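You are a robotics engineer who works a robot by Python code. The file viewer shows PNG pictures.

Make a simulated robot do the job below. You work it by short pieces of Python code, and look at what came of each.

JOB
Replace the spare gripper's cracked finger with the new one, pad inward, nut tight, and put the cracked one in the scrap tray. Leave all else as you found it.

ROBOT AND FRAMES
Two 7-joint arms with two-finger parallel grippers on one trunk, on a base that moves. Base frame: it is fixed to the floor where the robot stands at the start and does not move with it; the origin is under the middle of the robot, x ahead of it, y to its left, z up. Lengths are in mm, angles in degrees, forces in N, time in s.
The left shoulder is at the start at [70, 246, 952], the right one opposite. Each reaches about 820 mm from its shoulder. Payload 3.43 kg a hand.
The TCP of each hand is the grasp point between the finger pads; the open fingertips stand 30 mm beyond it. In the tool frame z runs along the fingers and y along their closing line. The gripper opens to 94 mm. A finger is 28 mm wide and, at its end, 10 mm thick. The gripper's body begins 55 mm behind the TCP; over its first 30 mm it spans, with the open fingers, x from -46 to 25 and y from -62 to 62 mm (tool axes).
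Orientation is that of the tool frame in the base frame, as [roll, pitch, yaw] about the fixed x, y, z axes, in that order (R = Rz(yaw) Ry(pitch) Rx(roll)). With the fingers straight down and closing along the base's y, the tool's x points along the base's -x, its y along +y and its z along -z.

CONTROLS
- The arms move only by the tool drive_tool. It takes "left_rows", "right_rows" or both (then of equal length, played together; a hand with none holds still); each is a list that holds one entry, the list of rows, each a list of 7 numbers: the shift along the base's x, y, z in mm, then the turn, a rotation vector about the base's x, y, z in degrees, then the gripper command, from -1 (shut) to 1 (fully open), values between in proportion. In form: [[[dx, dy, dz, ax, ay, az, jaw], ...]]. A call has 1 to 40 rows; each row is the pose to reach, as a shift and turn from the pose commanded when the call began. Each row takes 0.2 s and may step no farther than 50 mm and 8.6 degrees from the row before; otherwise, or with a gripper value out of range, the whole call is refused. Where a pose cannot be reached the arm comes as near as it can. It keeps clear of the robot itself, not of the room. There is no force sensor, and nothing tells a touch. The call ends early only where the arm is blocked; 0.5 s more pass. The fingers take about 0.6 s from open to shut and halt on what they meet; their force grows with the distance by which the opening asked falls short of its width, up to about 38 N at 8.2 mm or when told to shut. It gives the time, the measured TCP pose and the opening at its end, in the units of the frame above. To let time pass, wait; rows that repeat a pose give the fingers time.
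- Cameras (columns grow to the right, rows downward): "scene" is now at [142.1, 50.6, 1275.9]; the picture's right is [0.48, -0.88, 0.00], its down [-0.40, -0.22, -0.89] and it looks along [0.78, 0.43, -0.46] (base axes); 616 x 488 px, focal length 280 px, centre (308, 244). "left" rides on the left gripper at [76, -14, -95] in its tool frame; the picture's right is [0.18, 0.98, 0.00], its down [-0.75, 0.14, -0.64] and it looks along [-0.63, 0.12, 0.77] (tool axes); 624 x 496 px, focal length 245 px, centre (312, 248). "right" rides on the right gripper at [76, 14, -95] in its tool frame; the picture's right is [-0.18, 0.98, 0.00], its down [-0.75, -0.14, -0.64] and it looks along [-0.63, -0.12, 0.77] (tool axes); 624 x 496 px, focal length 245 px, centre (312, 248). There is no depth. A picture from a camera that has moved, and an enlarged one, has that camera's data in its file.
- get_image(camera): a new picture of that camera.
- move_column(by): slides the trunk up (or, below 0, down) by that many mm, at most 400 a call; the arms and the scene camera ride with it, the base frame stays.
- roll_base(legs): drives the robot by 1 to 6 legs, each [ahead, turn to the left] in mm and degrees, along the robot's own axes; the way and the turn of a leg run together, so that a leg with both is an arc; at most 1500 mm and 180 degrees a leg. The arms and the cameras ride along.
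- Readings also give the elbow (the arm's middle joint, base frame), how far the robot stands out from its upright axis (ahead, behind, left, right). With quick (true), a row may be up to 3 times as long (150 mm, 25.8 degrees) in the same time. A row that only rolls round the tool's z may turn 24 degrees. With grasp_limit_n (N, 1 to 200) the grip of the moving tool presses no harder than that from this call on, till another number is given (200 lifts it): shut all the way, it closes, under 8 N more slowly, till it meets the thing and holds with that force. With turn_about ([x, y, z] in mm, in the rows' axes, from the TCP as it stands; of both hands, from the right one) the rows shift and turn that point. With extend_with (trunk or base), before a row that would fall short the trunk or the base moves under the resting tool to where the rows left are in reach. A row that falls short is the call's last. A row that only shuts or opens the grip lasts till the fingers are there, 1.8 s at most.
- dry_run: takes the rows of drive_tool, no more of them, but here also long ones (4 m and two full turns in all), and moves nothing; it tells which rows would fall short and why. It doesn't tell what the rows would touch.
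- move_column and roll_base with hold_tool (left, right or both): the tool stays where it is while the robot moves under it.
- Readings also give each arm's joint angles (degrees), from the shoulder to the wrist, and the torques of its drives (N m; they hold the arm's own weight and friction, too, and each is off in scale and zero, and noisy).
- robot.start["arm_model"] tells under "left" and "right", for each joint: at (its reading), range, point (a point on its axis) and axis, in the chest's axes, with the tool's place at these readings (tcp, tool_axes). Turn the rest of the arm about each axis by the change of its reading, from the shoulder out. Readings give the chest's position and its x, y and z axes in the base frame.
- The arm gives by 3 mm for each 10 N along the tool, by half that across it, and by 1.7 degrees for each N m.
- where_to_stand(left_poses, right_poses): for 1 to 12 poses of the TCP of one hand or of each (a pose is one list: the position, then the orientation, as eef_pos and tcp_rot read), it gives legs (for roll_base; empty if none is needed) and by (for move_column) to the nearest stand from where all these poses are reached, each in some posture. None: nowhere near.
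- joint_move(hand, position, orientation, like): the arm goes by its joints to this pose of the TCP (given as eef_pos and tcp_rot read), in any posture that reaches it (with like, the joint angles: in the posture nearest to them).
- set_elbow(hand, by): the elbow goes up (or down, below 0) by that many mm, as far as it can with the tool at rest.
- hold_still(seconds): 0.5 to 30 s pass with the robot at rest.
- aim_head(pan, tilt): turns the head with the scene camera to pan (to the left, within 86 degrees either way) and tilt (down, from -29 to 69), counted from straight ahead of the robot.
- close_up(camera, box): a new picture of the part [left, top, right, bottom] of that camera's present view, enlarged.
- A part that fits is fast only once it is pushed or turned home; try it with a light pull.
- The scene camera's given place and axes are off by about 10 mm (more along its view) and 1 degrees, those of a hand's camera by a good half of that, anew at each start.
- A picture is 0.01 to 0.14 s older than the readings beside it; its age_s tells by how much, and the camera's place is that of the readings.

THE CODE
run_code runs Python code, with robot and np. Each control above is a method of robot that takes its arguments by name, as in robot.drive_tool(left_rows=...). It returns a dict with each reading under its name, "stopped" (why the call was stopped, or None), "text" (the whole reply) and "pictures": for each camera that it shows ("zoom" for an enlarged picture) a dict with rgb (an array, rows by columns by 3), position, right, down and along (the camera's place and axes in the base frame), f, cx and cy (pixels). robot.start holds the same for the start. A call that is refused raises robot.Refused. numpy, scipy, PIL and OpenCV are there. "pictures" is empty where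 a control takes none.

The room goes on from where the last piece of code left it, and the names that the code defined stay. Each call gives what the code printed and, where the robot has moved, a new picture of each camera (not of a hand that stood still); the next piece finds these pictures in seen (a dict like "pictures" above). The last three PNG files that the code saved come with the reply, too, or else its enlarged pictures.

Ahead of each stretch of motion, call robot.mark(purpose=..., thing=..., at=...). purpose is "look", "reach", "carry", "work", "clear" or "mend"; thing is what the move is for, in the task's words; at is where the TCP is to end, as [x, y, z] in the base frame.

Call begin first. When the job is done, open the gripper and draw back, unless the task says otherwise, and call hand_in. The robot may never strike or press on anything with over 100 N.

Request:
begin()

```text
The code runs in /workdir/runs/start0.
time: 0.0
left_eef_pos: [401.4, 394.7, 1156.4]
left_tcp_rot: [-180.0, 0.0, 180.0]
left_finger_gap: 93.9
left_joint angles: [169.6, -10.7, -42.0, 73.7, 64.3, -132.8, 12.1]
left_joint torques: [6.82, -2.46, -2.04, -4.38, 0.01, 0.0, -0.1]
left_elbow: [143.8, 209.4, 1230.9]
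right_eef_pos: [423.5, 9.8, 1110.1]
right_tcp_rot: [180.0, 0.1, 179.9]
right_finger_gap: 94.2
right_joint angles: [144.7, 6.4, 74.0, 65.2, 92.9, 134.4, -171.3]
right_joint torques: [13.94, 4.11, 5.58, -6.75, 0.22, -0.12, -0.07]
right_elbow: [246.3, -250.2, 1186.2]
trunk travel left (down, up): [-532.0, 308.0]
robot x, y, heading: [2.6, -1.0, -0.0]
stands out: [479.0, 272.0, 457.0, 325.0]
chest position: [0.9, -0.6, 951.3]
chest axes: [[1.0, 0.0, -0.0001], [0.0, 1.0, -0.0001], [0.0001, 0.0001, 1.0]]
head pan, tilt: [28.8, 27.1]
at 0 s; pictures: scene, right, left
```

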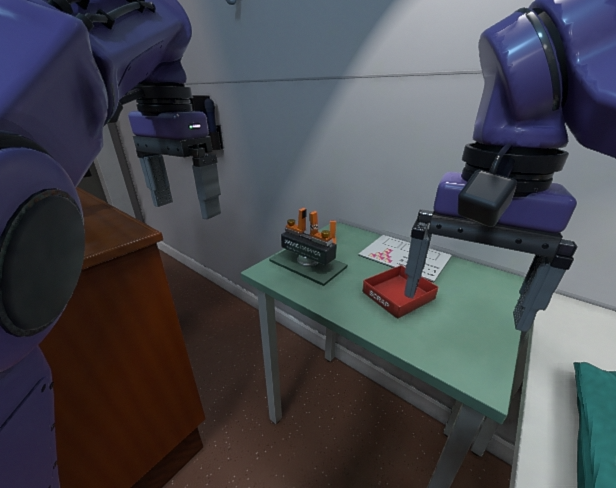

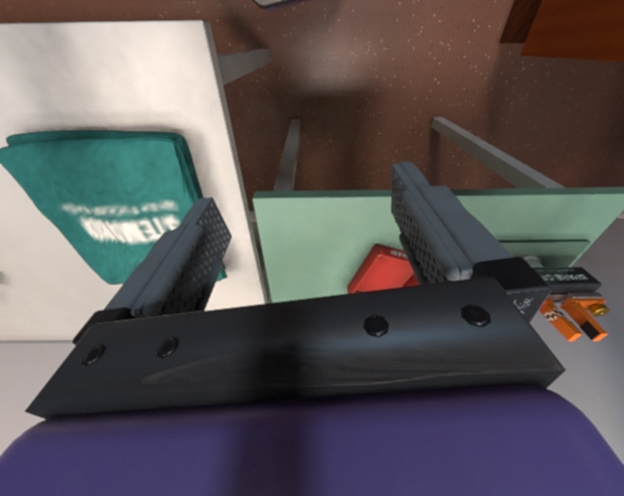

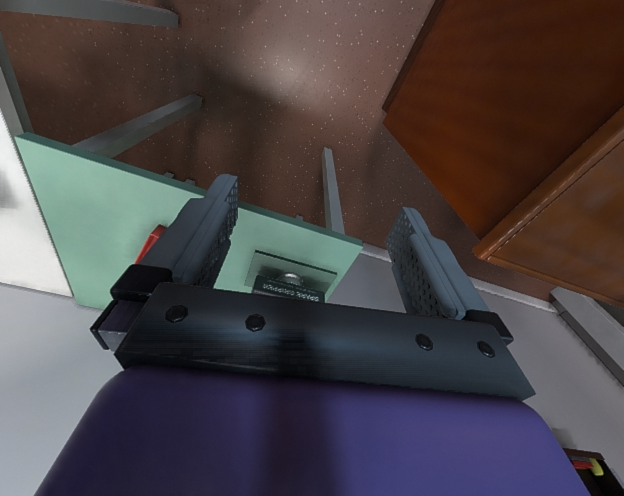

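```python
import json
print(robot.start.keys())
print(robot.start['arm_model'])
from PIL import Image
def save(p,name): Image.fromarray(np.asarray(p['rgb']).astype('uint8')).save(name)
z1=robot.close_up(camera='scene',box=[260,195,362,290])['pictures']['zoom']; save(z1,'z1.png')
z2=robot.close_up(camera='scene',box=[350,225,460,320])['pictures']['zoom']; save(z2,'z2.png')
z3=robot.close_up(camera='right',box=[520,250,624,350])['pictures']['zoom']; save(z3,'z3.png')
for z in (z1,z2,z3): print({k:v for k,v in z.items() if k!='rgb'}, z['rgb'].shape)
```

```text
dict_keys(['stopped', 'text', 'time', 'left_eef_pos', 'left_tcp_rot', 'left_finger_gap', 'left_joint angles', 'left_joint torques', 'left_elbow', 'right_eef_pos', 'right_tcp_rot', 'right_finger_gap', 'right_joint angles', 'right_joint torques', 'right_elbow', 'trunk travel left (down, up)', 'robot x, y, heading', 'stands out', 'chest position', 'chest axes', 'head pan, tilt', 'pictures', 'arm_model'])
{'left': {'at': [169.6, -10.73, -41.96, 73.7, 64.35, -132.84, 12.1], 'range': [[-66.0, 170.0], [-23.0, 147.0], [-147.0, 147.0], [2.0, 144.0], [-164.0, 164.0], [-164.0, 164.0], [-172.0, 172.0]], 'point': [[69.9, 177.0, 0.1], [69.9, 246.2, 0.1], [85.3, 230.0, 84.0], [143.6, 211.7, 279.6], [225.1, 262.8, 335.0], [401.0, 394.3, 394.2], [401.0, 394.3, 339.2]], 'axis': [[0.0, -1.0, -0.0001], [-0.9836, 0.0, 0.1804], [-0.1773, 0.1863, -0.9664], [-0.6327, 0.7306, 0.2569], [-0.7733, -0.5782, -0.2601], [-0.182, -0.8466, 0.5001], [-0.0006, 0.0001, 1.0]], 'slides': [False, False, False, False, False, False, False], 'tcp': [401.1, 394.3, 204.2], 'tool_axes': [[-1.0, 0.0002, -0.0006], [0.0002, 1.0, -0.0001], [0.0006, -0.0001, -1.0]]}, 'right': {'at': [144.75, 6.38, 74.03, 65.22, 92.92, 134.39, -171.25], 'range': [[-66.0, 170.0], [-23.0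, 147.0], [-147.0, 147.0], [2.0, 144.0], [-164.0, 164.0], [-164.0, 164.0], [-172.0, 172.0]], 'point': [[69.9, -177.2, 0.1], [69.9, -246.4, 0.1], [119.7, -256.0, 70.6], [244.4, -250.3, 232.9], [309.9, -177.3, 285.1], [423.7, 9.4, 347.8], [423.8, 9.5, 292.8]], 'axis': [[0.0, -1.0, -0.0001], [0.8167, 0.0001, -0.5771], [0.5735, -0.1113, 0.8116], [-0.7675, 0.2734, 0.5798], [0.5004, 0.8209, 0.2753], [-0.13, 0.8563, -0.4999], [0.0012, 0.0005, -1.0]], 'slides': [False, False, False, False, False, False, False], 'tcp': [423.9, 9.5, 157.8], 'tool_axes': [[-1.0, 0.0013, -0.0012], [0.0013, 1.0, 0.0005], [0.0012, 0.0005, -1.0]]}}
{'position': array([ 142.1,   50.6, 1275.9]), 'right': array([ 0.4813, -0.8766,  0.    ]), 'down': array([-0.3994, -0.2193, -0.8902]), 'along': array([ 0.7803,  0.4284, -0.4556]), 'f': 1439.9, 'cx': 292.6, 'cy': 251.7, 'age_s': 0.093} (488, 616, 3)
{'position': array([ 142.1,   50.6, 1275.9]), 'right': array([ 0.4813, -0.8766,  0.    ]), 'down': array([-0.3994, -0.2193, -0.8902]), 'along': array([ 0.7803,  0.4284, -0.4556]), 'f': 1439.9, 'cx': -190.3, 'cy': 97.6, 'age_s': 0.093} (488, 616, 3)
{'position': array([ 348.8,   25.4, 1204.3]), 'right': array([ 1.842e-01,  9.829e-01, -3.000e-04]), 'down': array([ 0.7525, -0.1408,  0.6434]), 'along': array([ 0.6323, -0.1187, -0.7655]), 'f': 1214.5, 'cx': -923.5, 'cy': -9.9, 'age_s': 0.108} (496, 624, 3)
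at 0 s; pictures: z1.png, z2.png, z3.png
```

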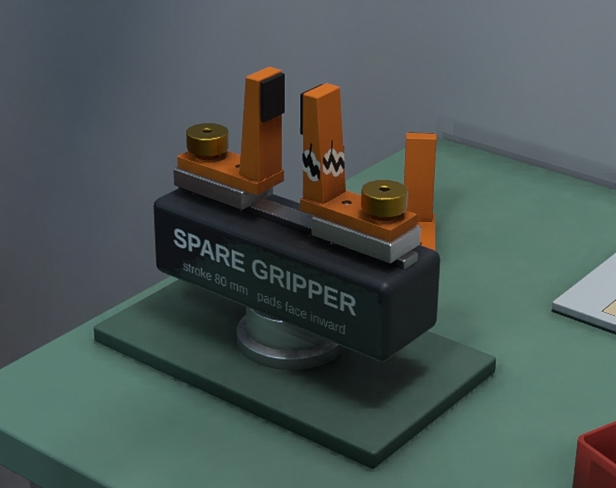

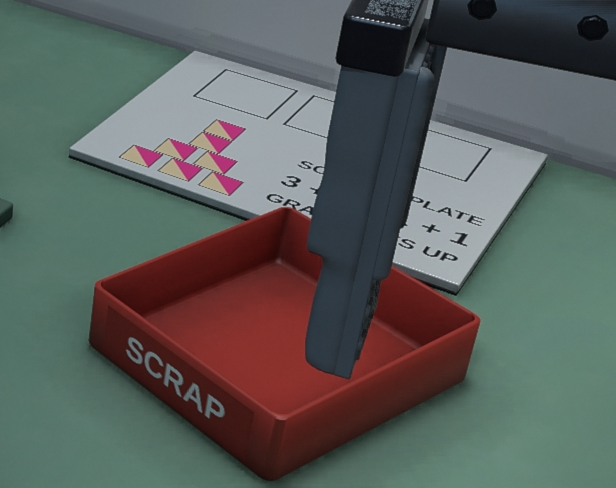

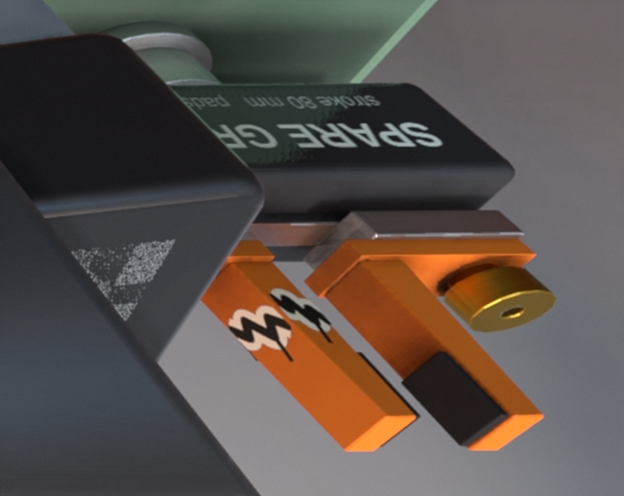

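```python
def ray(p,u,v):
    d=np.array(p['along'])+np.array(p['right'])*(u-p['cx'])/p['f']+np.array(p['down'])*(v-p['cy'])/p['f']
    return np.array(p['position'],float), d/np.linalg.norm(d)
def tri(*obs):
    A=np.zeros((3,3));b=np.zeros(3);rs=[]
    for p,u,v in obs:
        o,d=ray(p,u,v);M=np.eye(3)-np.outer(d,d);A+=M;b+=M@o;rs.append((o,M))
    x=np.linalg.solve(A,b)
    return x.round(1),[round(float(np.linalg.norm(M@(x-o))),1) for o,M in rs]
def onz(p,u,v,z):
    o,d=ray(p,u,v);return (o+d*(z-o[2])/d[2]).round(1)
def proj(p,x):
    d=np.array(x,float)-p['position'];a=d@p['along']
    return np.array([p['cx']+p['f']*(d@p['right'])/a,p['cy']+p['f']*(d@p['down'])/a]).round(1)
def zoom(cam,box,name=None):
    z=robot.close_up(camera=cam,box=box)['pictures']['zoom']
    if name: save(z,name)
    return z
z4=zoom('scene',[280,200,345,252],'z4.png')
z5=zoom('left',[235,235,350,325],'z5.png')
z6=zoom('right',[330,170,624,360],'z6.png')
print(z4['f'])
print('nutL',tri((z1,207,130),(z3,512,313)))
print('tipL',tri((z1,265,72),(z3,510,432)))
print('tipR',tri((z1,322,89),(z3,382,434)))
```

```text
2630.7
nutL (array([834.5, 490.3, 934.9]), [5.3, 5.3])
tipL (array([822.2, 442.1, 985.4]), [4.8, 4.8])
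tipR (array([822.7, 405.2, 981.7]), [4.6, 4.6])
at 0 s; pictures: z4.png, z5.png, z6.png
```

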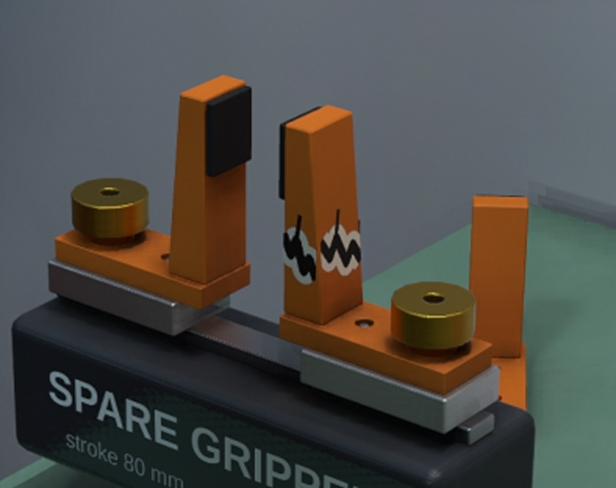

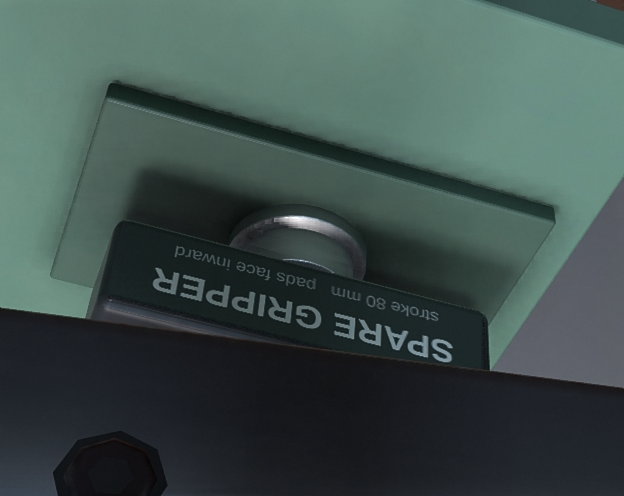

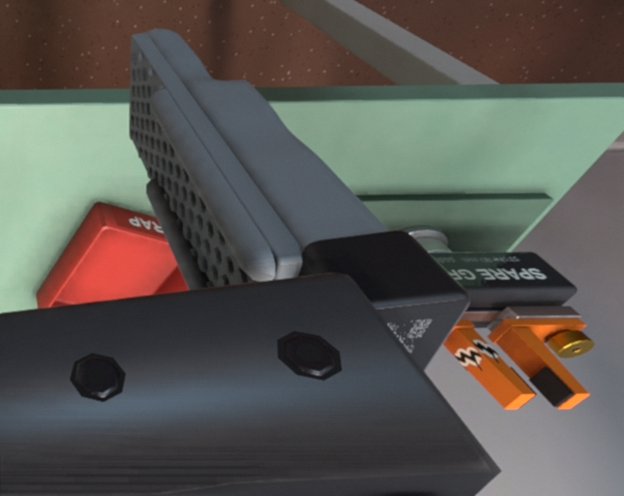

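```python
print('plate FL',tri((z1,95,323),(z5,554,220)),tri((z1,95,323),(z5,554,220),(z6,552,201)),tri((z5,554,220),(z6,552,201)))
print('plate FR',tri((z1,374,452),(z5,108,97)))
print('plate BR',tri((z1,495,358),(z5,51,275)))
S=robot.start['pictures']
print(S.keys())
sc,L,R=S['scene'],S['left'],S['right']
print('tableFL',tri((sc,241,273),(L,362,246)))
print('tableFR',tri((sc,507,415),(L,17,137)),tri((sc,507,415),(R,253,198)),tri((L,17,137),(R,253,198)))
for nm,(u,v) in dict(FL=(241,273),FR=(507,415),BL=(340,222),BR=(535,290),trayA=(363,292),trayB=(397,319),trayC=(436,298),cab=(162,235)).items(): print(nm,onz(sc,u,v,800))
```

```text
plate FL (array([740.3, 517.4, 841.3]), [3.8, 3.8]) (array([757.4, 524.7, 823.9]), [9.0, 3.2, 6.8]) (array([763.3, 527.6, 813.2]), [0.1, 0.1])
plate FR (array([712.8, 317.7, 831.3]), [4.1, 4.1])
plate BR (array([829.5, 295.5, 833.2]), [4.4, 4.4])
dict_keys(['scene', 'right', 'left'])
tableFL (array([650.6, 554.1, 827.6]), [1.7, 1.7])
tableFR (array([545.5, -99.3, 808.6]), [6.1, 6.1]) (array([517.3, -95.5, 852.5]), [6.9, 6.9]) (array([ 557.8, -132.1,  771.8]), [0.4, 0.4])
FL [684.2 585.2 800. ]
FR [ 560.7 -105.6  800. ]
BL [1211.3  476.9  800. ]
BR [1015.7 -200.5  800. ]
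trayA [773.2 221.9 800. ]
trayB [708.9 113.3 800. ]
trayC [842.7  39.9 800. ]
cab [ 746.6 1044.8  800. ]
at 0 s; pictures: none, as the robot has not moved
```

```python
print('cab top corner',tri((sc,162,235),(L,475,255)))
print('cab bottom',onz(sc,203,447,0),onz(L,385,110,0),onz(L,440,0,0), onz(R,502,42,0), onz(sc,165,487,0))
print('leg FL',onz(sc,275,421,0),onz(L,327,150,0),onz(R,437,120,0))
print('leg FR',onz(L,200,98,0),onz(R,296,120,0))
print('leg BL',onz(sc,329,359,0),'BR',onz(sc,478,452,0))
print('bed leg',onz(L,177,18,0),onz(R,268,55,0))
print('new top',onz(z4,500,197,885),onz(z4,500,197,900))
for z in (810,820,830):
  print(z,[onz(sc,u,v,z) for u,v in [(241,273),(507,415),(340,222),(535,290)]],[onz(z2,u,v,z) for u,v in [(90,345),(272,480),(466,378)]])
def up(p,name,k=2):
    Image.fromarray(p['rgb']).resize((p['rgb'].shape[1]*k,p['rgb'].shape[0]*k),Image.LANCZOS).save(name)
up(sc,'sc.png');up(L,'L.png');up(R,'R.png')
```

```text
cab top corner (array([512.5, 656.4, 985.8]), [1.7, 1.7])
cab bottom [502.4 744.    0. ] [494.7 748.9   0. ] [124.9 813.    0. ] [479.9 727.8   0. ] [338.1 763.2   0. ]
leg FL [733.1 543.4   0. ] [715.8 530.1   0. ] [712.8 524.4   0. ]
leg FR [600.1 -69.7   0. ] [596.9 -94.1   0. ]
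leg BL [1156.3  474.6    0. ] BR [1028.9 -253.4    0. ]
bed leg [ 349.2 -127.     0. ] [ 354.6 -149.1    0. ]
new top [1016.7  427.   885. ] [983.2 412.6 900. ]
810 [array([672.8, 574. , 810. ]), array([ 551.9, -102.3,  810. ]), array([1188.8,  468. ,  810. ]), array([ 997.4, -195.2,  810. ])] [array([758.7, 219.1, 810. ]), array([700.1, 110.3, 810. ]), array([825. ,  40.3, 810. ])]
820 [array([661.5, 562.7, 820. ]), array([543.1, -99. , 820. ]), array([1166.3,  459. ,  820. ]), array([ 979., -190.,  820.])] [array([745.4, 215.5, 820. ]), array([688.1, 109. , 820. ]), array([810.3,  40.6, 820. ])]
830 [array([650.1, 551.5, 830. ]), array([534.3, -95.7, 830. ]), array([1143.9,  450. ,  830. ]), array([ 960.6, -184.7,  830. ])] [array([732.2, 211.9, 830. ]), array([676.1, 107.8, 830. ]), array([795.7,  40.8, 830. ])]
at 0 s; pictures: sc.png, L.png, R.png
```

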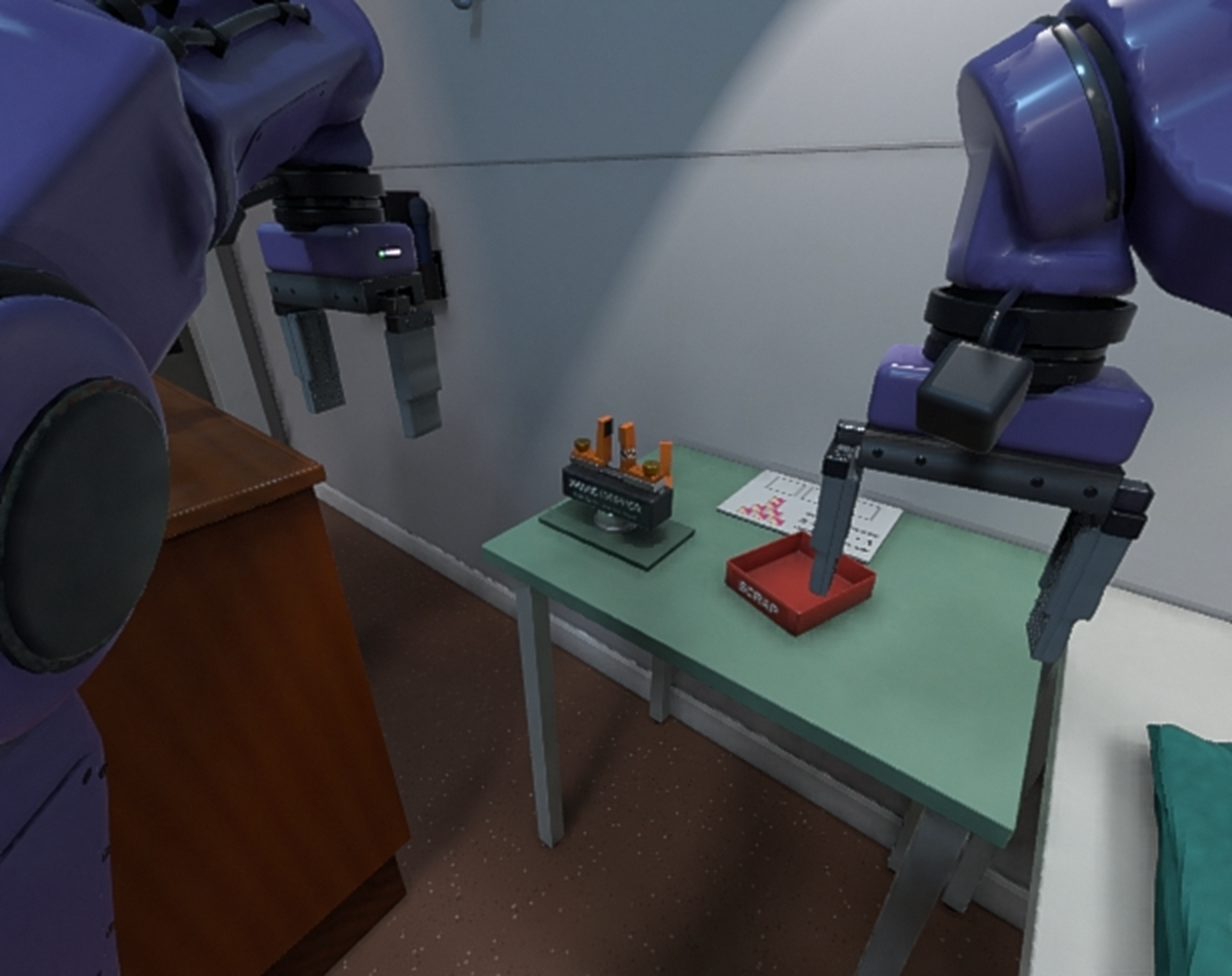

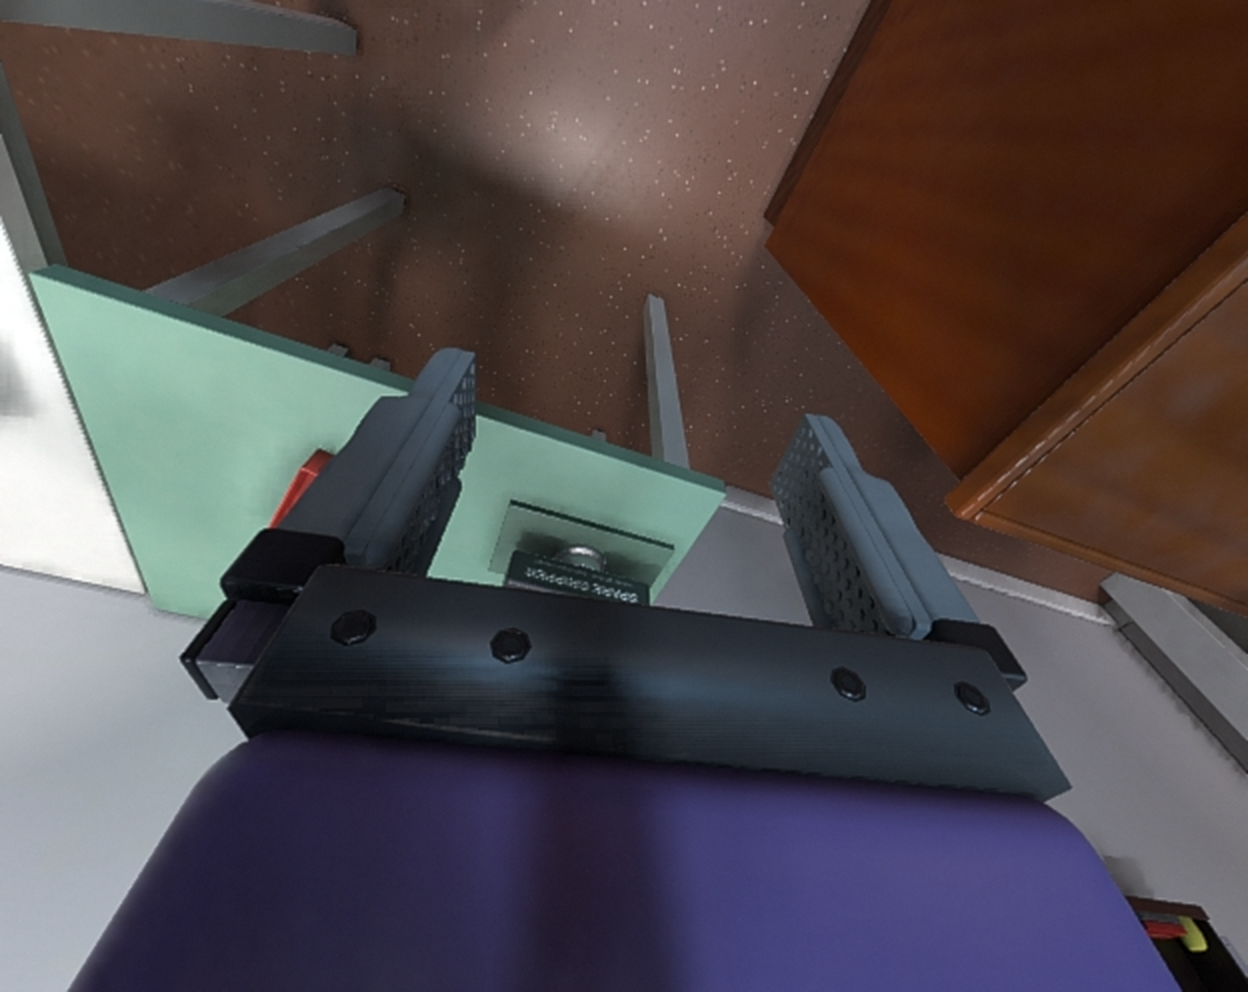

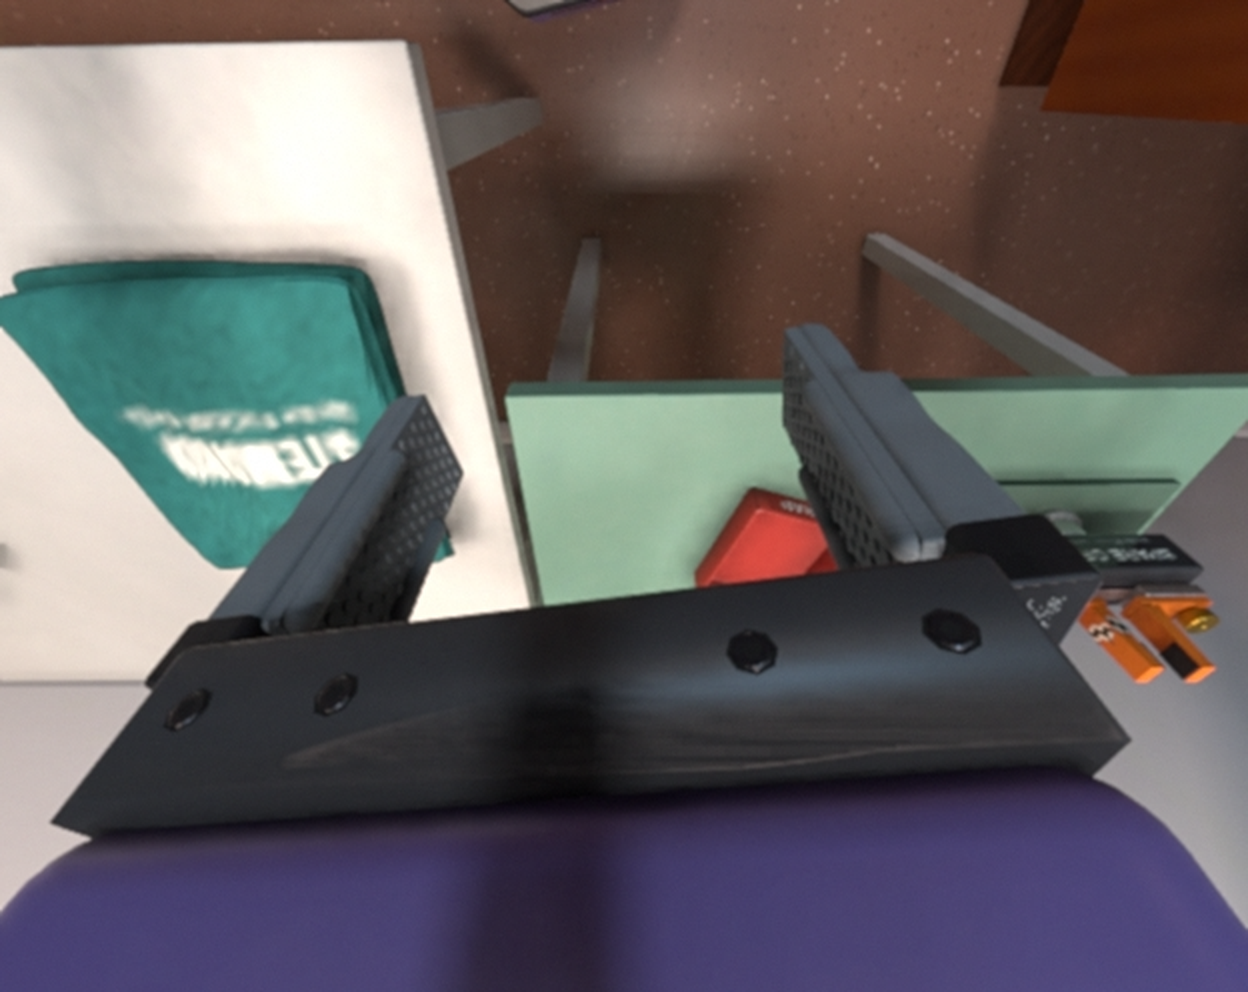

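```python
nut0=onz(z4,434,298,932); print('nutR',nut0, 'nutL',onz(z4,110,190,932))
for z in (200,250,300): print('base corner',z,onz(R,262,7,z),onz(R,305,0,z),onz(R,253,0,z))
for z in (780,800,820): print('white corner',z,onz(R,203,21,z),onz(R,0,22,z),onz(R,266,303,z))
print(robot.where_to_stand(left_poses=[[800,400,985,180,0,170],[1000,420,890,180,0,170],[775,130,900,180,0,170]],right_poses=[[800,352,950,180,0,170]]*3))
print(robot.where_to_stand(left_poses=[[800,400,985,180,0,170],[1000,420,890,180,0,170],[775,130,900,180,0,170]]))
```

```text
nutR [825.8 365.8 932. ] nutL [852.8 501.9 932. ]
base corner 200 [ 244.1 -104.4  200. ] [253.1  22.4 200. ] [ 225.4 -125.5  200. ]
base corner 250 [249.3 -98.  250. ] [257.9  22.6 250. ] [ 231.5 -118.   250. ]
base corner 300 [254.5 -91.5 300. ] [262.7  22.7 300. ] [ 237.7 -110.5  300. ]
white corner 780 [ 302.9 -107.2  780. ] [ 256.1 -362.1  780. ] [ 872.7 -203.5  780. ]
white corner 800 [ 305.1 -101.   800. ] [ 260.5 -343.8  800. ] [ 848.  -192.7  800. ]
white corner 820 [307.3 -94.7 820. ] [ 264.9 -325.6  820. ] [ 823.3 -181.9  820. ]
{'stopped': None, 'text': 'legs: [[0.0, 26.6], [503.1, 0.0], [0.0, -26.6]]\nby: 100.0', 'legs': [[0.0, 26.6], [503.1, 0.0], [0.0, -26.6]], 'by': 100.0, 'pictures': {}}
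{'stopped': None, 'text': 'legs: [[0.0, 26.6], [503.1, 0.0], [0.0, -26.6]]\nby: 100.0', 'legs': [[0.0, 26.6], [503.1, 0.0], [0.0, -26.6]], 'by': 100.0, 'pictures': {}}
at 0 s; pictures: scene
```

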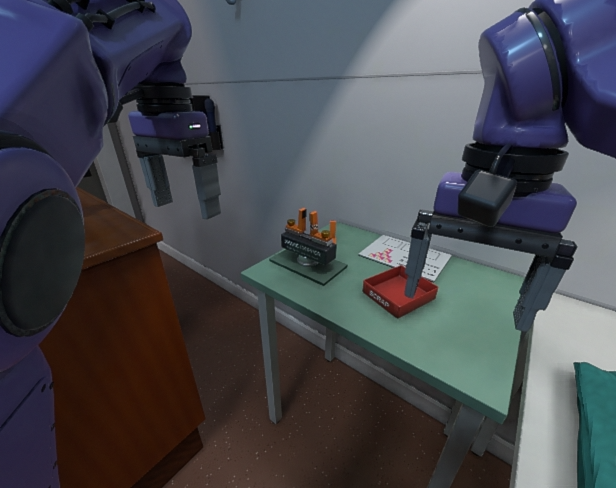

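```python
for uv in [(475,255),(624,110),(624,200),(624,300)]: print(uv,onz(L,*uv,990))
for uv in [(162,235),(80,190),(85,258)]: print(uv,onz(sc,*uv,990))
from scipy.spatial.transform import Rotation as Ro
AM=robot.start['arm_model']
def fk(hand,q,full=False):
    m=AM[hand];Rm=np.eye(3);t=np.zeros(3);pts=[]
    for i in range(7):
        a=np.array(m['axis'][i]);a=a/np.linalg.norm(a);p=np.array(m['point'][i])
        pts.append(Rm@p+t)
        r=Ro.from_rotvec(a*np.radians(q[i]-m['at'][i])).as_matrix()
        t=Rm@(p-r@p)+t;Rm=Rm@r
    P=Rm@np.array(m['tcp'])+t;T=Rm@np.array(m['tool_axes']).T
    return (P,T,np.array(pts)) if full else (P,T)
print(fk('right',AM['right']['at']))
zoom('left',[440,60,624,320],'a.png')
```

```text
(475, 255) [511.1 651.4 990. ]
(624, 110) [319.1 679.1 990. ]
(624, 200) [398.6 773.8 990. ]
(624, 300) [557.3 962.5 990. ]
(162, 235) [505.3 647.8 990. ]
(80, 190) [ 610.8 1241.8  990. ]
(85, 258) [357.9 688.  990. ]
(array([423.9,   9.5, 157.8]), array([[-1.0e+00,  1.3e-03,  1.2e-03],
       [ 1.3e-03,  1.0e+00,  5.0e-04],
       [-1.2e-03,  5.0e-04, -1.0e+00]]))
at 0 s; pictures: a.png
```

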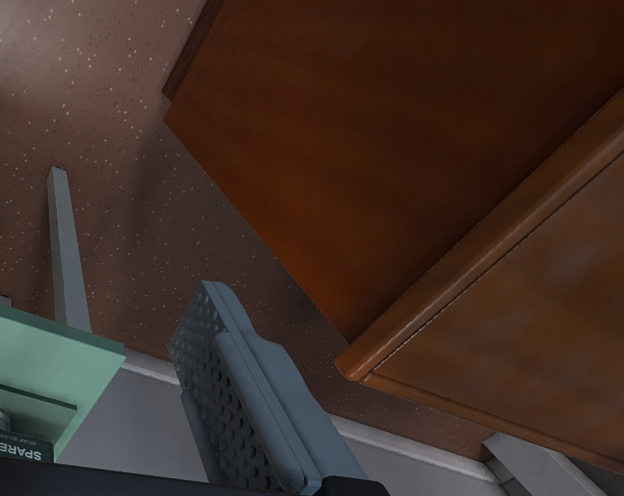

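```python
from scipy.optimize import least_squares
def Rdown(yaw): return Ro.from_euler('xyz',[180,0,yaw],degrees=True).as_matrix()
def ik(hand,P,T,q0,w=0.02):
    rg=np.array(AM[hand]['range']);q0=np.clip(q0,rg[:,0]+.5,rg[:,1]-.5)
    def f(q):
        p,t=fk(hand,q);return np.r_[p-P,np.degrees(Ro.from_matrix(t@T.T).as_rotvec())*3,w*(q-q0)]
    r=least_squares(f,q0,bounds=(rg[:,0],rg[:,1]));p,t,pts=fk(hand,r.x,True)
    return r.x.round(0),round(float(np.linalg.norm(r.fun[:6])),1),pts[3].round(0)
for by in (50,120,200):
    h=951+by;print('by',by)
    print(' R nut',ik('right',[409,166,950-h],Rdown(270),AM['right']['at']))
    for nm,P in dict(cr=[409,205,985],new=[586,264,890],tray=[415,-61,890]).items():
        print(' L',nm,ik('left',np.array(P)-[0,0,h],Rdown(180),AM['left']['at']))
fa=zoom('scene',[390,200,470,305],'fa.png');fb=zoom('scene',[495,230,590,340],'fb.png');fc=zoom('scene',[125,130,235,225],'fc.png')
```

```text
by 50
 R nut (array([ 132.,   -2.,   75.,  100.,   90.,   68., -172.]), 97.6, array([ 290., -209.,  187.]))
 L cr (array([170., -23., -10., 106.,  53., -93.,  11.]), 34.3, array([145., 138., 260.]))
 L new (array([134., -23., -32.,  78.,  64., -83.,  -1.]), 0.0, array([285., 147., 170.]))
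 L tray (array([161., -23.,  35.,  94.,  26., -67.,  54.]), 0.0, array([179., 117., 237.]))
by 120
 R nut (array([ 129.,   -6.,   69.,   99.,   90.,   62., -172.]), 82.7, array([ 298., -188.,  170.]))
 L cr (array([170., -23.,  -5., 118.,  48., -71.,   2.]), 16.0, array([145., 135., 258.]))
 L new (array([127., -23., -30.,  80.,  64., -74.,  -6.]), 0.0, array([302., 147., 145.]))
 L tray (array([151., -23.,  36.,  96.,  14., -55.,  57.]), 0.0, array([218., 117., 215.]))
by 200
 R nut (array([ 124.,  -12.,   61.,   97.,   90.,   55., -172.]), 68.1, array([ 309., -159.,  142.]))
 L cr (array([164., -23.,  -1., 125.,  47., -51.,  -7.]), 0.0, array([170., 134., 249.]))
 L new (array([117., -23., -31.,  79.,  66., -65., -11.]), 0.0, array([324., 147., 103.]))
 L tray (array([136., -23.,  35.,  95.,  -3., -45.,  64.]), 0.0, array([267., 117., 172.]))
at 0 s; pictures: fa.png, fb.png, fc.png
```

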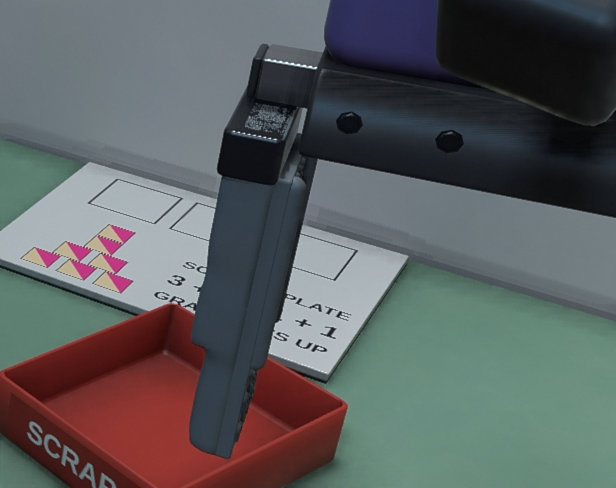

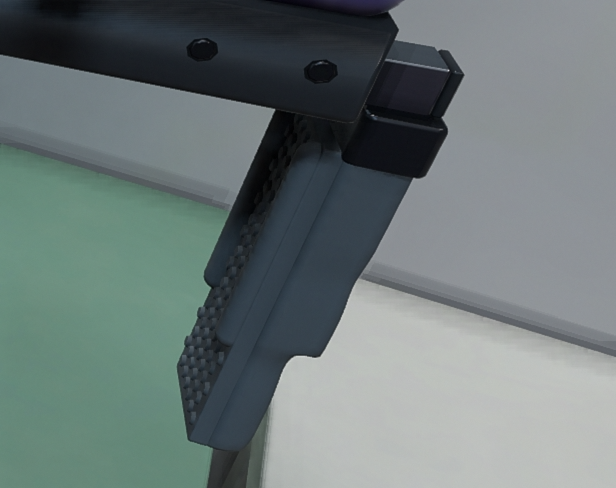

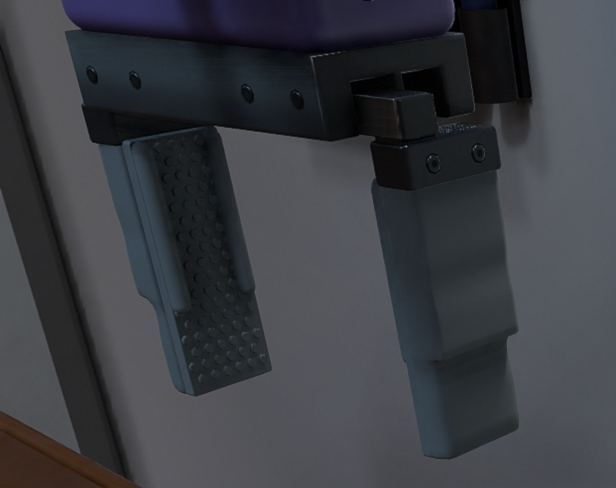

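```python
def onplane(p,u,v,P0,n):
    o,d=ray(p,u,v);n=np.array(n,float);return (o+d*((np.array(P0)-o)@n)/(d@n)).round(1)
for uv in [(189,439),(243,448),(289,356),(320,355),(350,295),(412,180),(345,160),(430,176),(222,344)]:
    print(uv,onplane(fb,*uv,[409.5,0,0],[1,0,0])-[423.5,9.8,1110.1])
for uv in [(231,457),(192,447),(207,346),(194,342),(221,178),(300,190)]:
    print(uv,onplane(fa,*uv,[409.5,0,0],[1,0,0])-[423.5,9.8,1110.1])
for by in (120,200):
    h=951+by;print('by',by)
    for yaw in (180,90,0,-90):
        q0=np.array(AM['right']['at']);q0[6]=-171+(180-yaw)
        print(' R nut',yaw,ik('right',[409,166,950-h],Rdown(yaw),q0))
```

```text
(189, 439) [-14.  -34.9 -25.2]
(243, 448) [-14.  -43.8 -23.5]
(289, 356) [-14.  -44.1   1.1]
(320, 355) [-14.  -48.5   3.1]
(350, 295) [-14.  -48.5  17.8]
(412, 180) [-14.  -49.2  44. ]
(345, 160) [-14.  -39.1  45.2]
(430, 176) [-14.  -51.3  45.5]
(222, 344) [-14.  -33.4  -0.2]
(231, 457) [-14.   57.8 -24.2]
(192, 447) [-14.   66.6 -24.6]
(207, 346) [-14.   67.6   3.3]
(194, 342) [-14.   70.5   3.5]
(221, 178) [-14.   71.2  44.7]
(300, 190) [-14.   55.6  45.6]
by 120
 R nut 180 (array([ 114.,  -12.,   77.,   73.,   88.,   98., -130.]), 0.0, array([ 326., -157.,  106.]))
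 R nut 90 (array([114., -12.,  77.,  73.,  88.,  98., -40.]), 0.0, array([ 326., -157.,  106.]))
 R nut 0 (array([114., -12.,  77.,  73.,  88.,  98.,  50.]), 0.0, array([ 326., -157.,  106.]))
 R nut -90 (array([114., -12.,  77.,  73.,  88.,  98., 140.]), 0.0, array([ 326., -157.,  106.]))
by 200
 R nut 180 (array([ 104.,  -13.,   74.,   74.,   83.,   91., -124.]), 0.0, array([ 339., -155.,   61.]))
 R nut 90 (array([104., -13.,  74.,  74.,  83.,  91., -34.]), 0.0, array([ 339., -155.,   61.]))
 R nut 0 (array([104., -13.,  74.,  74.,  83.,  91.,  56.]), 0.0, array([ 339., -155.,   61.]))
 R nut -90 (array([104., -13.,  74.,  74.,  83.,  91., 146.]), 0.0, array([ 339., -155.,   61.]))
at 0 s; pictures: none, as the robot has not moved
```

```python
robot.mark(purpose='reach',thing="nut of the spare gripper's cracked finger",at=[815,350,950])
r=robot.move_column(by=160)
print(r['text'])
```

```text
time: 2.6
left_eef_pos: [401.7, 395.1, 1315.6]
left_tcp_rot: [-180.0, 0.0, 180.0]
left_finger_gap: 93.9
left_joint angles: [169.6, -10.4, -41.8, 73.3, 64.4, -133.2, 12.5]
left_joint torques: [7.08, -1.84, -1.73, -4.65, 0.08, -0.1, -0.05]
left_elbow: [144.3, 211.1, 1388.9]
right_eef_pos: [424.7, 10.4, 1268.9]
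right_tcp_rot: [180.0, 0.0, 179.9]
right_finger_gap: 94.2
right_joint angles: [144.9, 6.1, 73.9, 64.8, 93.0, 134.6, -171.6]
right_joint torques: [14.19, 3.6, 5.16, -6.96, 0.24, -0.04, -0.14]
right_elbow: [244.6, -250.1, 1343.9]
trunk travel left (down, up): [-692.0, 148.0]
robot x, y, heading: [2.6, -1.0, -0.0]
stands out: [479.0, 272.0, 457.0, 324.0]
chest position: [0.8, 0.1, 1111.1]
chest axes: [[1.0, 0.0, -0.0003], [0.0, 1.0, -0.0003], [0.0003, 0.0003, 1.0]]
head pan, tilt: [28.8, 27.1]
at 3 s; pictures: scene, right, left
```

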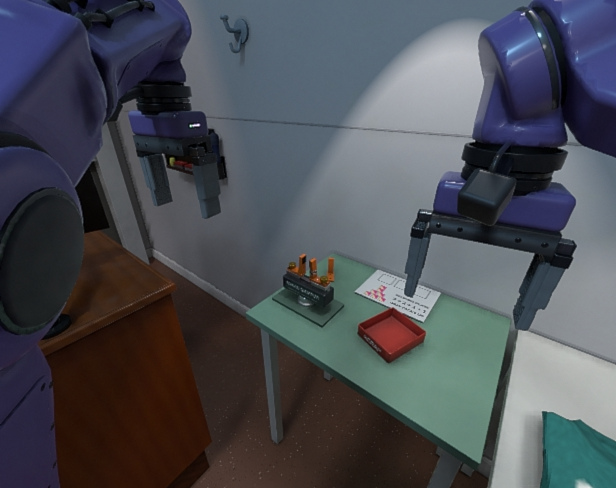

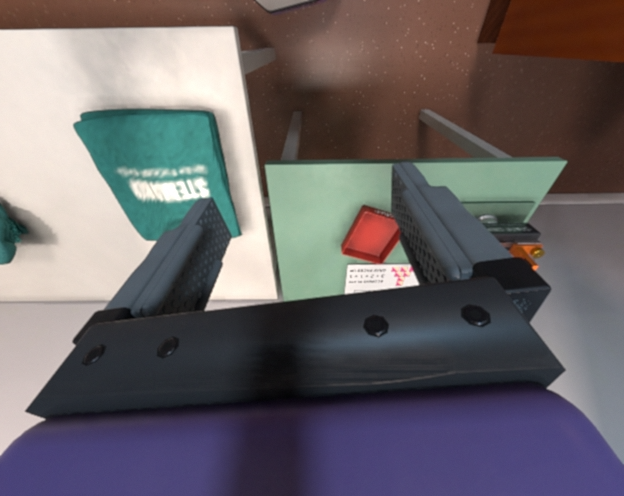

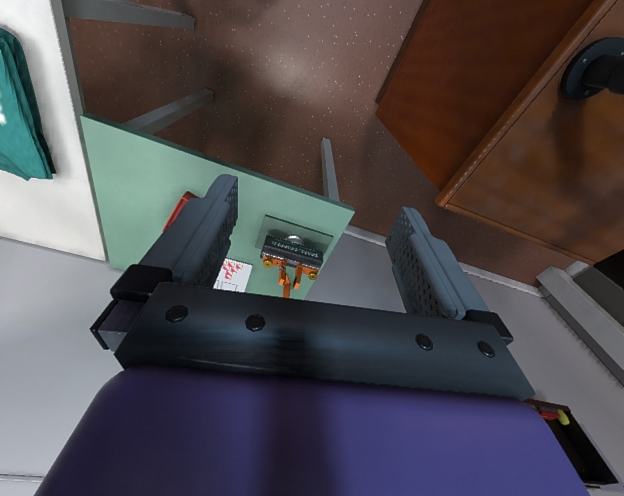

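```python
sc2,L2,R2=seen['scene'],seen['left'],seen['right']
print('stand',onz(L2,590,70,990),onz(L2,560,85,990),onz(sc2,62,325,990))
print('cab corner',tri((L,475,255),(L2,440,203)),tri((sc,162,235),(sc2,174,286)))
y1=zoom('left',[250,205,345,300],'y1.png');y2=zoom('scene',[265,245,355,330],'y2.png');y3=zoom('left',[480,0,624,140],'y3.png')
```

```text
stand [283.7 767.3 990. ] [306.6 740.6 990. ] [293.6 758.  990. ]
cab corner (array([535.7, 693.3, 951.8]), [3.3, 3.3]) (array([532.2, 695.2, 967.8]), [1.6, 1.6])
at 3 s; pictures: y1.png, y2.png, y3.png
```

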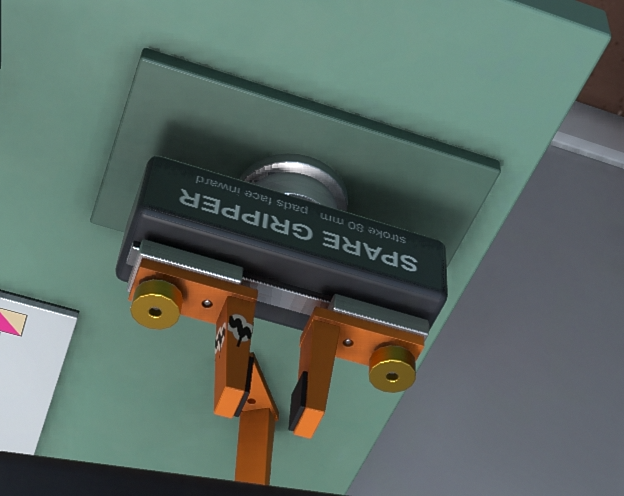

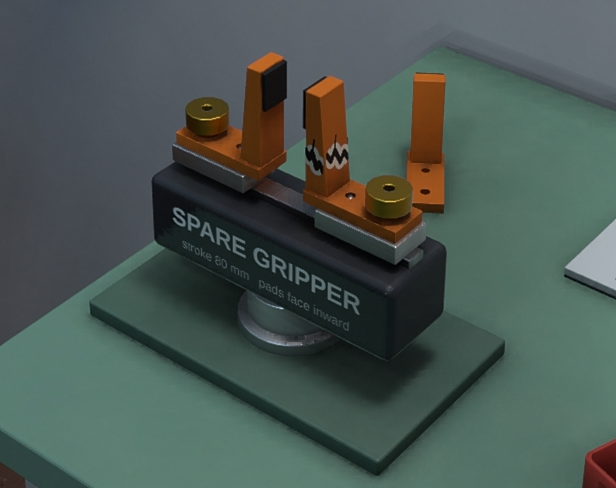

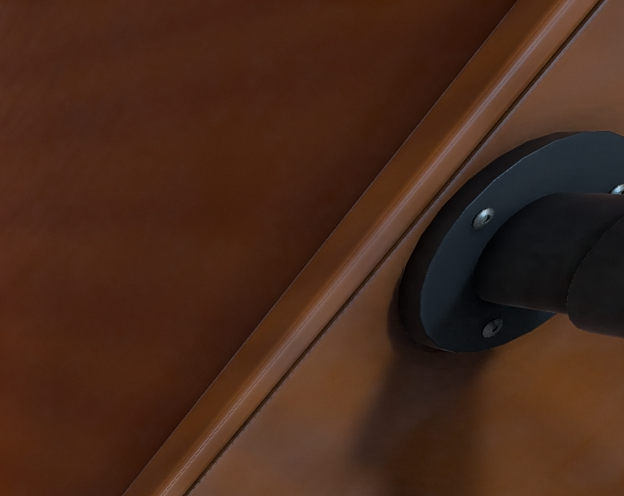

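```python
print('nutR',tri((y1,155,312),(y2,388,187)),tri((z4,434,298),(y2,388,187)))
print('nutL',tri((y1,392,376),(y2,207,107)),tri((y1,392,376),(z3,512,313)))
print('pinR',tri((y1,207,303),(y2,350,196)))
print('tipR',tri((y1,228,402),(y2,325,82)),tri((y1,228,402),(z3,382,434)))
print('tipL',tri((y1,308,422),(y2,266,59)),tri((y1,308,422),(z3,510,432)))
print('newhole',tri((y1,252,401),(y2,425,170)))
print('newtop',tri((z4,500,197),(y2,429,74)))
print('plateFL',tri((y1,499,168),(y2,90,302)),tri((y1,499,168),(z5,554,220)),tri((y1,499,168),(z6,552,201)))
print('plateFR',tri((y1,141,56),(y2,378,462)),tri((y1,141,56),(z5,108,97)))
print('tableFL',tri((y1,609,38),(sc2,246,314)),tri((y1,609,38),(R2,566,161)))
print('tableFR',tri((L2,82,117),(R2,265,164)))
print('stand',onz(y3,560,250,955))
```

```text
nutR (array([777.5, 347. , 961.2]), [2.8, 2.8]) (array([813.6, 361.1, 938. ]), [0.8, 0.8])
nutL (array([796.6, 469. , 964.6]), [2.4, 2.4]) (array([819.1, 474.9, 938.8]), [0.9, 0.9])
pinR (array([782.1, 371.3, 945.1]), [2.6, 2.6])
tipR (array([ 782.8,  387.8, 1009.6]), [3.5, 3.5]) (array([803.2, 389.5, 986.5]), [0.3, 0.3])
tipL (array([ 789.1,  426.6, 1009.9]), [3.3, 3.3]) (array([809. , 430.3, 987.2]), [0.8, 0.8])
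newhole (array([962.7, 406.8, 845.4]), [3.4, 3.4])
newtop (array([1036.5,  436.1,  876.1]), [0.5, 0.5])
plateFL (array([743.6, 520. , 845.8]), [2.1, 2.1]) (array([770.3, 530.2, 806.4]), [0.3, 0.3]) (array([765.2, 529.1, 812.2]), [0.7, 0.7])
plateFR (array([711.9, 317.9, 839.6]), [3.1, 3.1]) (array([731.1, 315.7, 805.6]), [0.0, 0.0])
tableFL (array([662.5, 564.2, 821. ]), [0.6, 0.6]) (array([671.2, 570.8, 796.1]), [5.2, 5.2])
tableFR (array([ 556. , -131.4,  766.9]), [3.5, 3.5])
stand [276.3 823.8 955. ]
at 3 s; pictures: none, as the robot has not moved
```

```python
def path(legs):
    x,y,h=2.6,-1,0;out=[]
    for a,t in legs:
        for i in range(30):
            hh=np.radians(h+t/60);x+=a/30*np.cos(hh);y+=a/30*np.sin(hh);h+=t/30;out.append((x,y,h))
    return np.array(out)
def room(x,y): c,s=np.cos(np.radians(10)),np.sin(np.radians(10));return x*c-y*s,x*s+y*c
def ev(legs,hand=(401,395)):
    p=path(legs);h=np.radians(p[:,2])
    hx=p[:,0]+hand[0]*np.cos(h)-hand[1]*np.sin(h);hy=p[:,1]+hand[0]*np.sin(h)+hand[1]*np.cos(h)
    return dict(leg=np.hypot(p[:,0]-350,p[:,1]+130).min()-272,post=np.hypot(hx-276,hy-824).min()-110,hv=room(hx,hy)[1].max(),end=p[-1].round(0),room=np.round(room(*p[-1,:2])))
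for legs in ([[0,40],[120,0],[300,-20],[0,-30]],[[0,42],[440,-16],[0,-36]],[[0,36],[450,0],[0,-46]],[[0,45],[450,-22],[0,-33]],[[0,38],[380,0],[80,-48]]):
    print(legs,ev(legs),ev(legs,(400,270)))
```

```text
[[0, 40], [120, 0], [300, -20], [0, -30]] {'leg': np.float64(46.419981489038435), 'post': np.float64(27.422836607405344), 'hv': np.float64(825.831878913995), 'end': array([353., 225., -10.]), 'room': array([309., 283.])} {'leg': np.float64(46.419981489038435), 'post': np.float64(146.2429235040412), 'hv': np.float64(717.0787034409401), 'end': array([353., 225., -10.]), 'room': array([309., 283.])}
[[0, 42], [440, -16], [0, -36]] {'leg': np.float64(44.561897468204506), 'post': np.float64(22.251554572895856), 'hv': np.float64(859.3888940030475), 'end': array([366., 244., -10.]), 'room': array([318., 304.])} {'leg': np.float64(44.561897468204506), 'post': np.float64(144.8096270209817), 'hv': np.float64(757.6739844538865), 'end': array([366., 244., -10.]), 'room': array([318., 304.])}
[[0, 36], [450, 0], [0, -46]] {'leg': np.float64(36.59668396459858), 'post': np.float64(1.8552282828209172), 'hv': np.float64(886.014903928418), 'end': array([367., 264., -10.]), 'room': array([315., 323.])} {'leg': np.float64(36.59668396459858), 'post': np.float64(126.81731640370205), 'hv': np.float64(798.4632678207047), 'end': array([367., 264., -10.]), 'room': array([315., 323.])}
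[[0, 45], [450, -22], [0, -33]] {'leg': np.float64(50.72724203662608), 'post': np.float64(17.402464628474007), 'hv': np.float64(859.8234123775043), 'end': array([373., 249., -10.]), 'room': array([324., 310.])} {'leg': np.float64(50.72724203662608), 'post': np.float64(138.03872647907843), 'hv': np.float64(754.4449523493113), 'end': array([373., 249., -10.]), 'room': array([324., 310.])}
[[0, 38], [380, 0], [80, -48]] {'leg': np.float64(43.563955348726665), 'post': np.float64(-23.026244270915114), 'hv': np.float64(851.4619881230791), 'end': array([377., 252., -10.]), 'room': array([328., 313.])} {'leg': np.float64(43.563955348726665), 'post': np.float64(101.87116433729145), 'hv': np.float64(759.7849050981807), 'end': array([377., 252., -10.]), 'room': array([328., 313.])}
at 3 s; pictures: none, as the robot has not moved
```

```python
def ease(n):
    t=np.arange(1,n+1)/n;return 0.5*t+0.5*(3*t**2-2*t**3)
rows=[[30*s,-135*s,0,0,0,0,1] for s in ease(5)]
print(robot.dry_run(left_rows=[rows])['text'])
robot.mark(purpose='reach',thing='cracked finger (hand drawn in to pass the post)',at=[432,260,1316])
r=robot.drive_tool(left_rows=[rows]);print(r['text'])
robot.mark(purpose='look',thing='post on the cabinet beside the way',at=[432,260,1316])
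r=robot.aim_head(pan=65,tilt=5);print(r['stopped'])
```

```text
left hand would fall short: row 4, 5 (row 4: the arm would meet the robot's body; short by 31.0 mm and 0.0 degrees; another posture of the arm reaches the last pose; with extend_with the robot looks for a place from which the rows are in reach)
time: 4.0
left_eef_pos: [420.0, 311.3, 1317.0]
left_tcp_rot: [-180.0, 0.0, 180.0]
left_finger_gap: 93.9
left_joint angles: [169.6, -19.7, -38.0, 75.1, 74.7, -136.9, 22.0]
left_joint torques: [7.19, 0.68, -2.65, -4.06, 0.07, -0.05, -0.09]
left_elbow: [143.4, 163.8, 1383.0]
left hand out of reach, approached as far as the arm can: row 4 (row 4: the arm would meet the robot's body; short by 30.0 mm and 0.0 degrees)
right_eef_pos: [423.7, 11.0, 1268.9]
right_tcp_rot: [180.0, 0.0, 179.9]
right_finger_gap: 94.2
right_joint angles: [144.8, 6.3, 74.0, 65.2, 93.0, 134.4, -171.3]
right_joint torques: [13.84, 3.93, 5.18, -6.95, 0.17, -0.1, -0.1]
right_elbow: [243.2, -251.0, 1346.8]
left joints allow a turn about the tool's z of: [190.0, 0.0]
trunk travel left (down, up): [-692.0, 148.0]
robot x, y, heading: [2.6, -1.0, -0.0]
stands out: [479.0, 272.0, 373.0, 324.0]
chest position: [0.7, 0.6, 1111.6]
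chest axes: [[1.0, 0.0, -0.0001], [0.0, 1.0, -0.0006], [0.0001, 0.0006, 1.0]]
head pan, tilt: [28.8, 27.1]
None
at 5 s; pictures: scene, left
```

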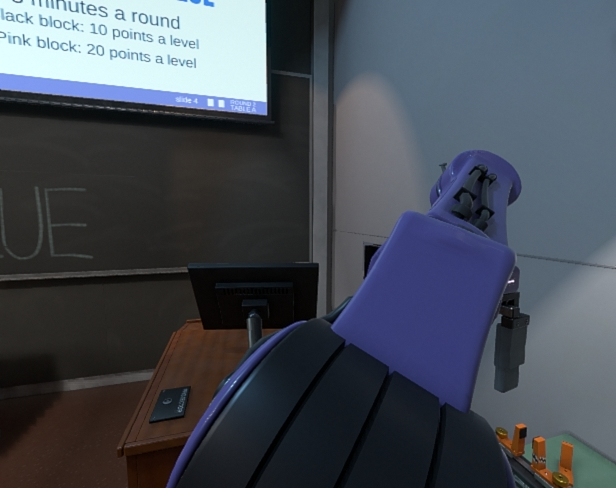

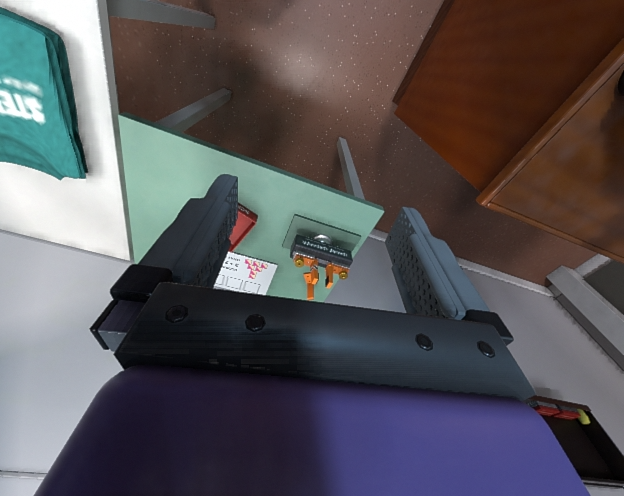

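```python
from scipy.optimize import differential_evolution
A_=np.array([501,754.]);B_=np.array([169,909.])
def ev2(legs,hand=(420,311)):
    p=path(legs);h=np.radians(p[:,2]);dm=1e9;dp=1e9
    for off in [(-46,62),(46,62),(-95,0),(46,-62)]:
        a,b=hand[0]+off[0],hand[1]+off[1]
        H=np.c_[p[:,0]+a*np.cos(h)-b*np.sin(h),p[:,1]+a*np.sin(h)+b*np.cos(h)]
        t=np.clip((H-A_)@(B_-A_)/np.sum((B_-A_)**2),0,1)
        dm=min(dm,np.linalg.norm(H-(A_+t[:,None]*(B_-A_)),axis=1).min());dp=min(dp,np.hypot(H[:,0]-276,H[:,1]-824).min()-30)
    return dict(leg=round(np.hypot(p[:,0]-350,p[:,1]+130).min()-272),mon=round(dm),post=round(dp),end=p[-1].round(0),room=np.round(room(*p[-1,:2])))
for legs in ([[0,42],[440,-16],[0,-36]],[[0,50],[440,-34],[0,-26]],[[0,55],[445,-44],[0,-21]],[[0,60],[450,-54],[0,-16]],[[0,50],[435,-37],[0,-23]],[[0,66],[465,-66],[0,-10]]):
    print(legs,ev2(legs))
```

```text
[[0, 42], [440, -16], [0, -36]] {'leg': 45, 'mon': 5, 'post': 110, 'end': array([366., 244., -10.]), 'room': array([318., 304.])}
[[0, 50], [440, -34], [0, -26]] {'leg': 58, 'mon': 26, 'post': 97, 'end': array([366., 235., -10.]), 'room': array([320., 295.])}
[[0, 55], [445, -44], [0, -21]] {'leg': 68, 'mon': 30, 'post': 84, 'end': array([367., 235., -10.]), 'room': array([320., 296.])}
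[[0, 60], [450, -54], [0, -16]] {'leg': 77, 'mon': 28, 'post': 73, 'end': array([366., 235., -10.]), 'room': array([320., 295.])}
[[0, 50], [435, -37], [0, -23]] {'leg': 54, 'mon': 44, 'post': 106, 'end': array([367., 222., -10.]), 'room': array([323., 283.])}
[[0, 66], [465, -66], [0, -10]] {'leg': 91, 'mon': 27, 'post': 59, 'end': array([371., 239., -10.]), 'room': array([324., 299.])}
at 5 s; pictures: none, as the robot has not moved
```

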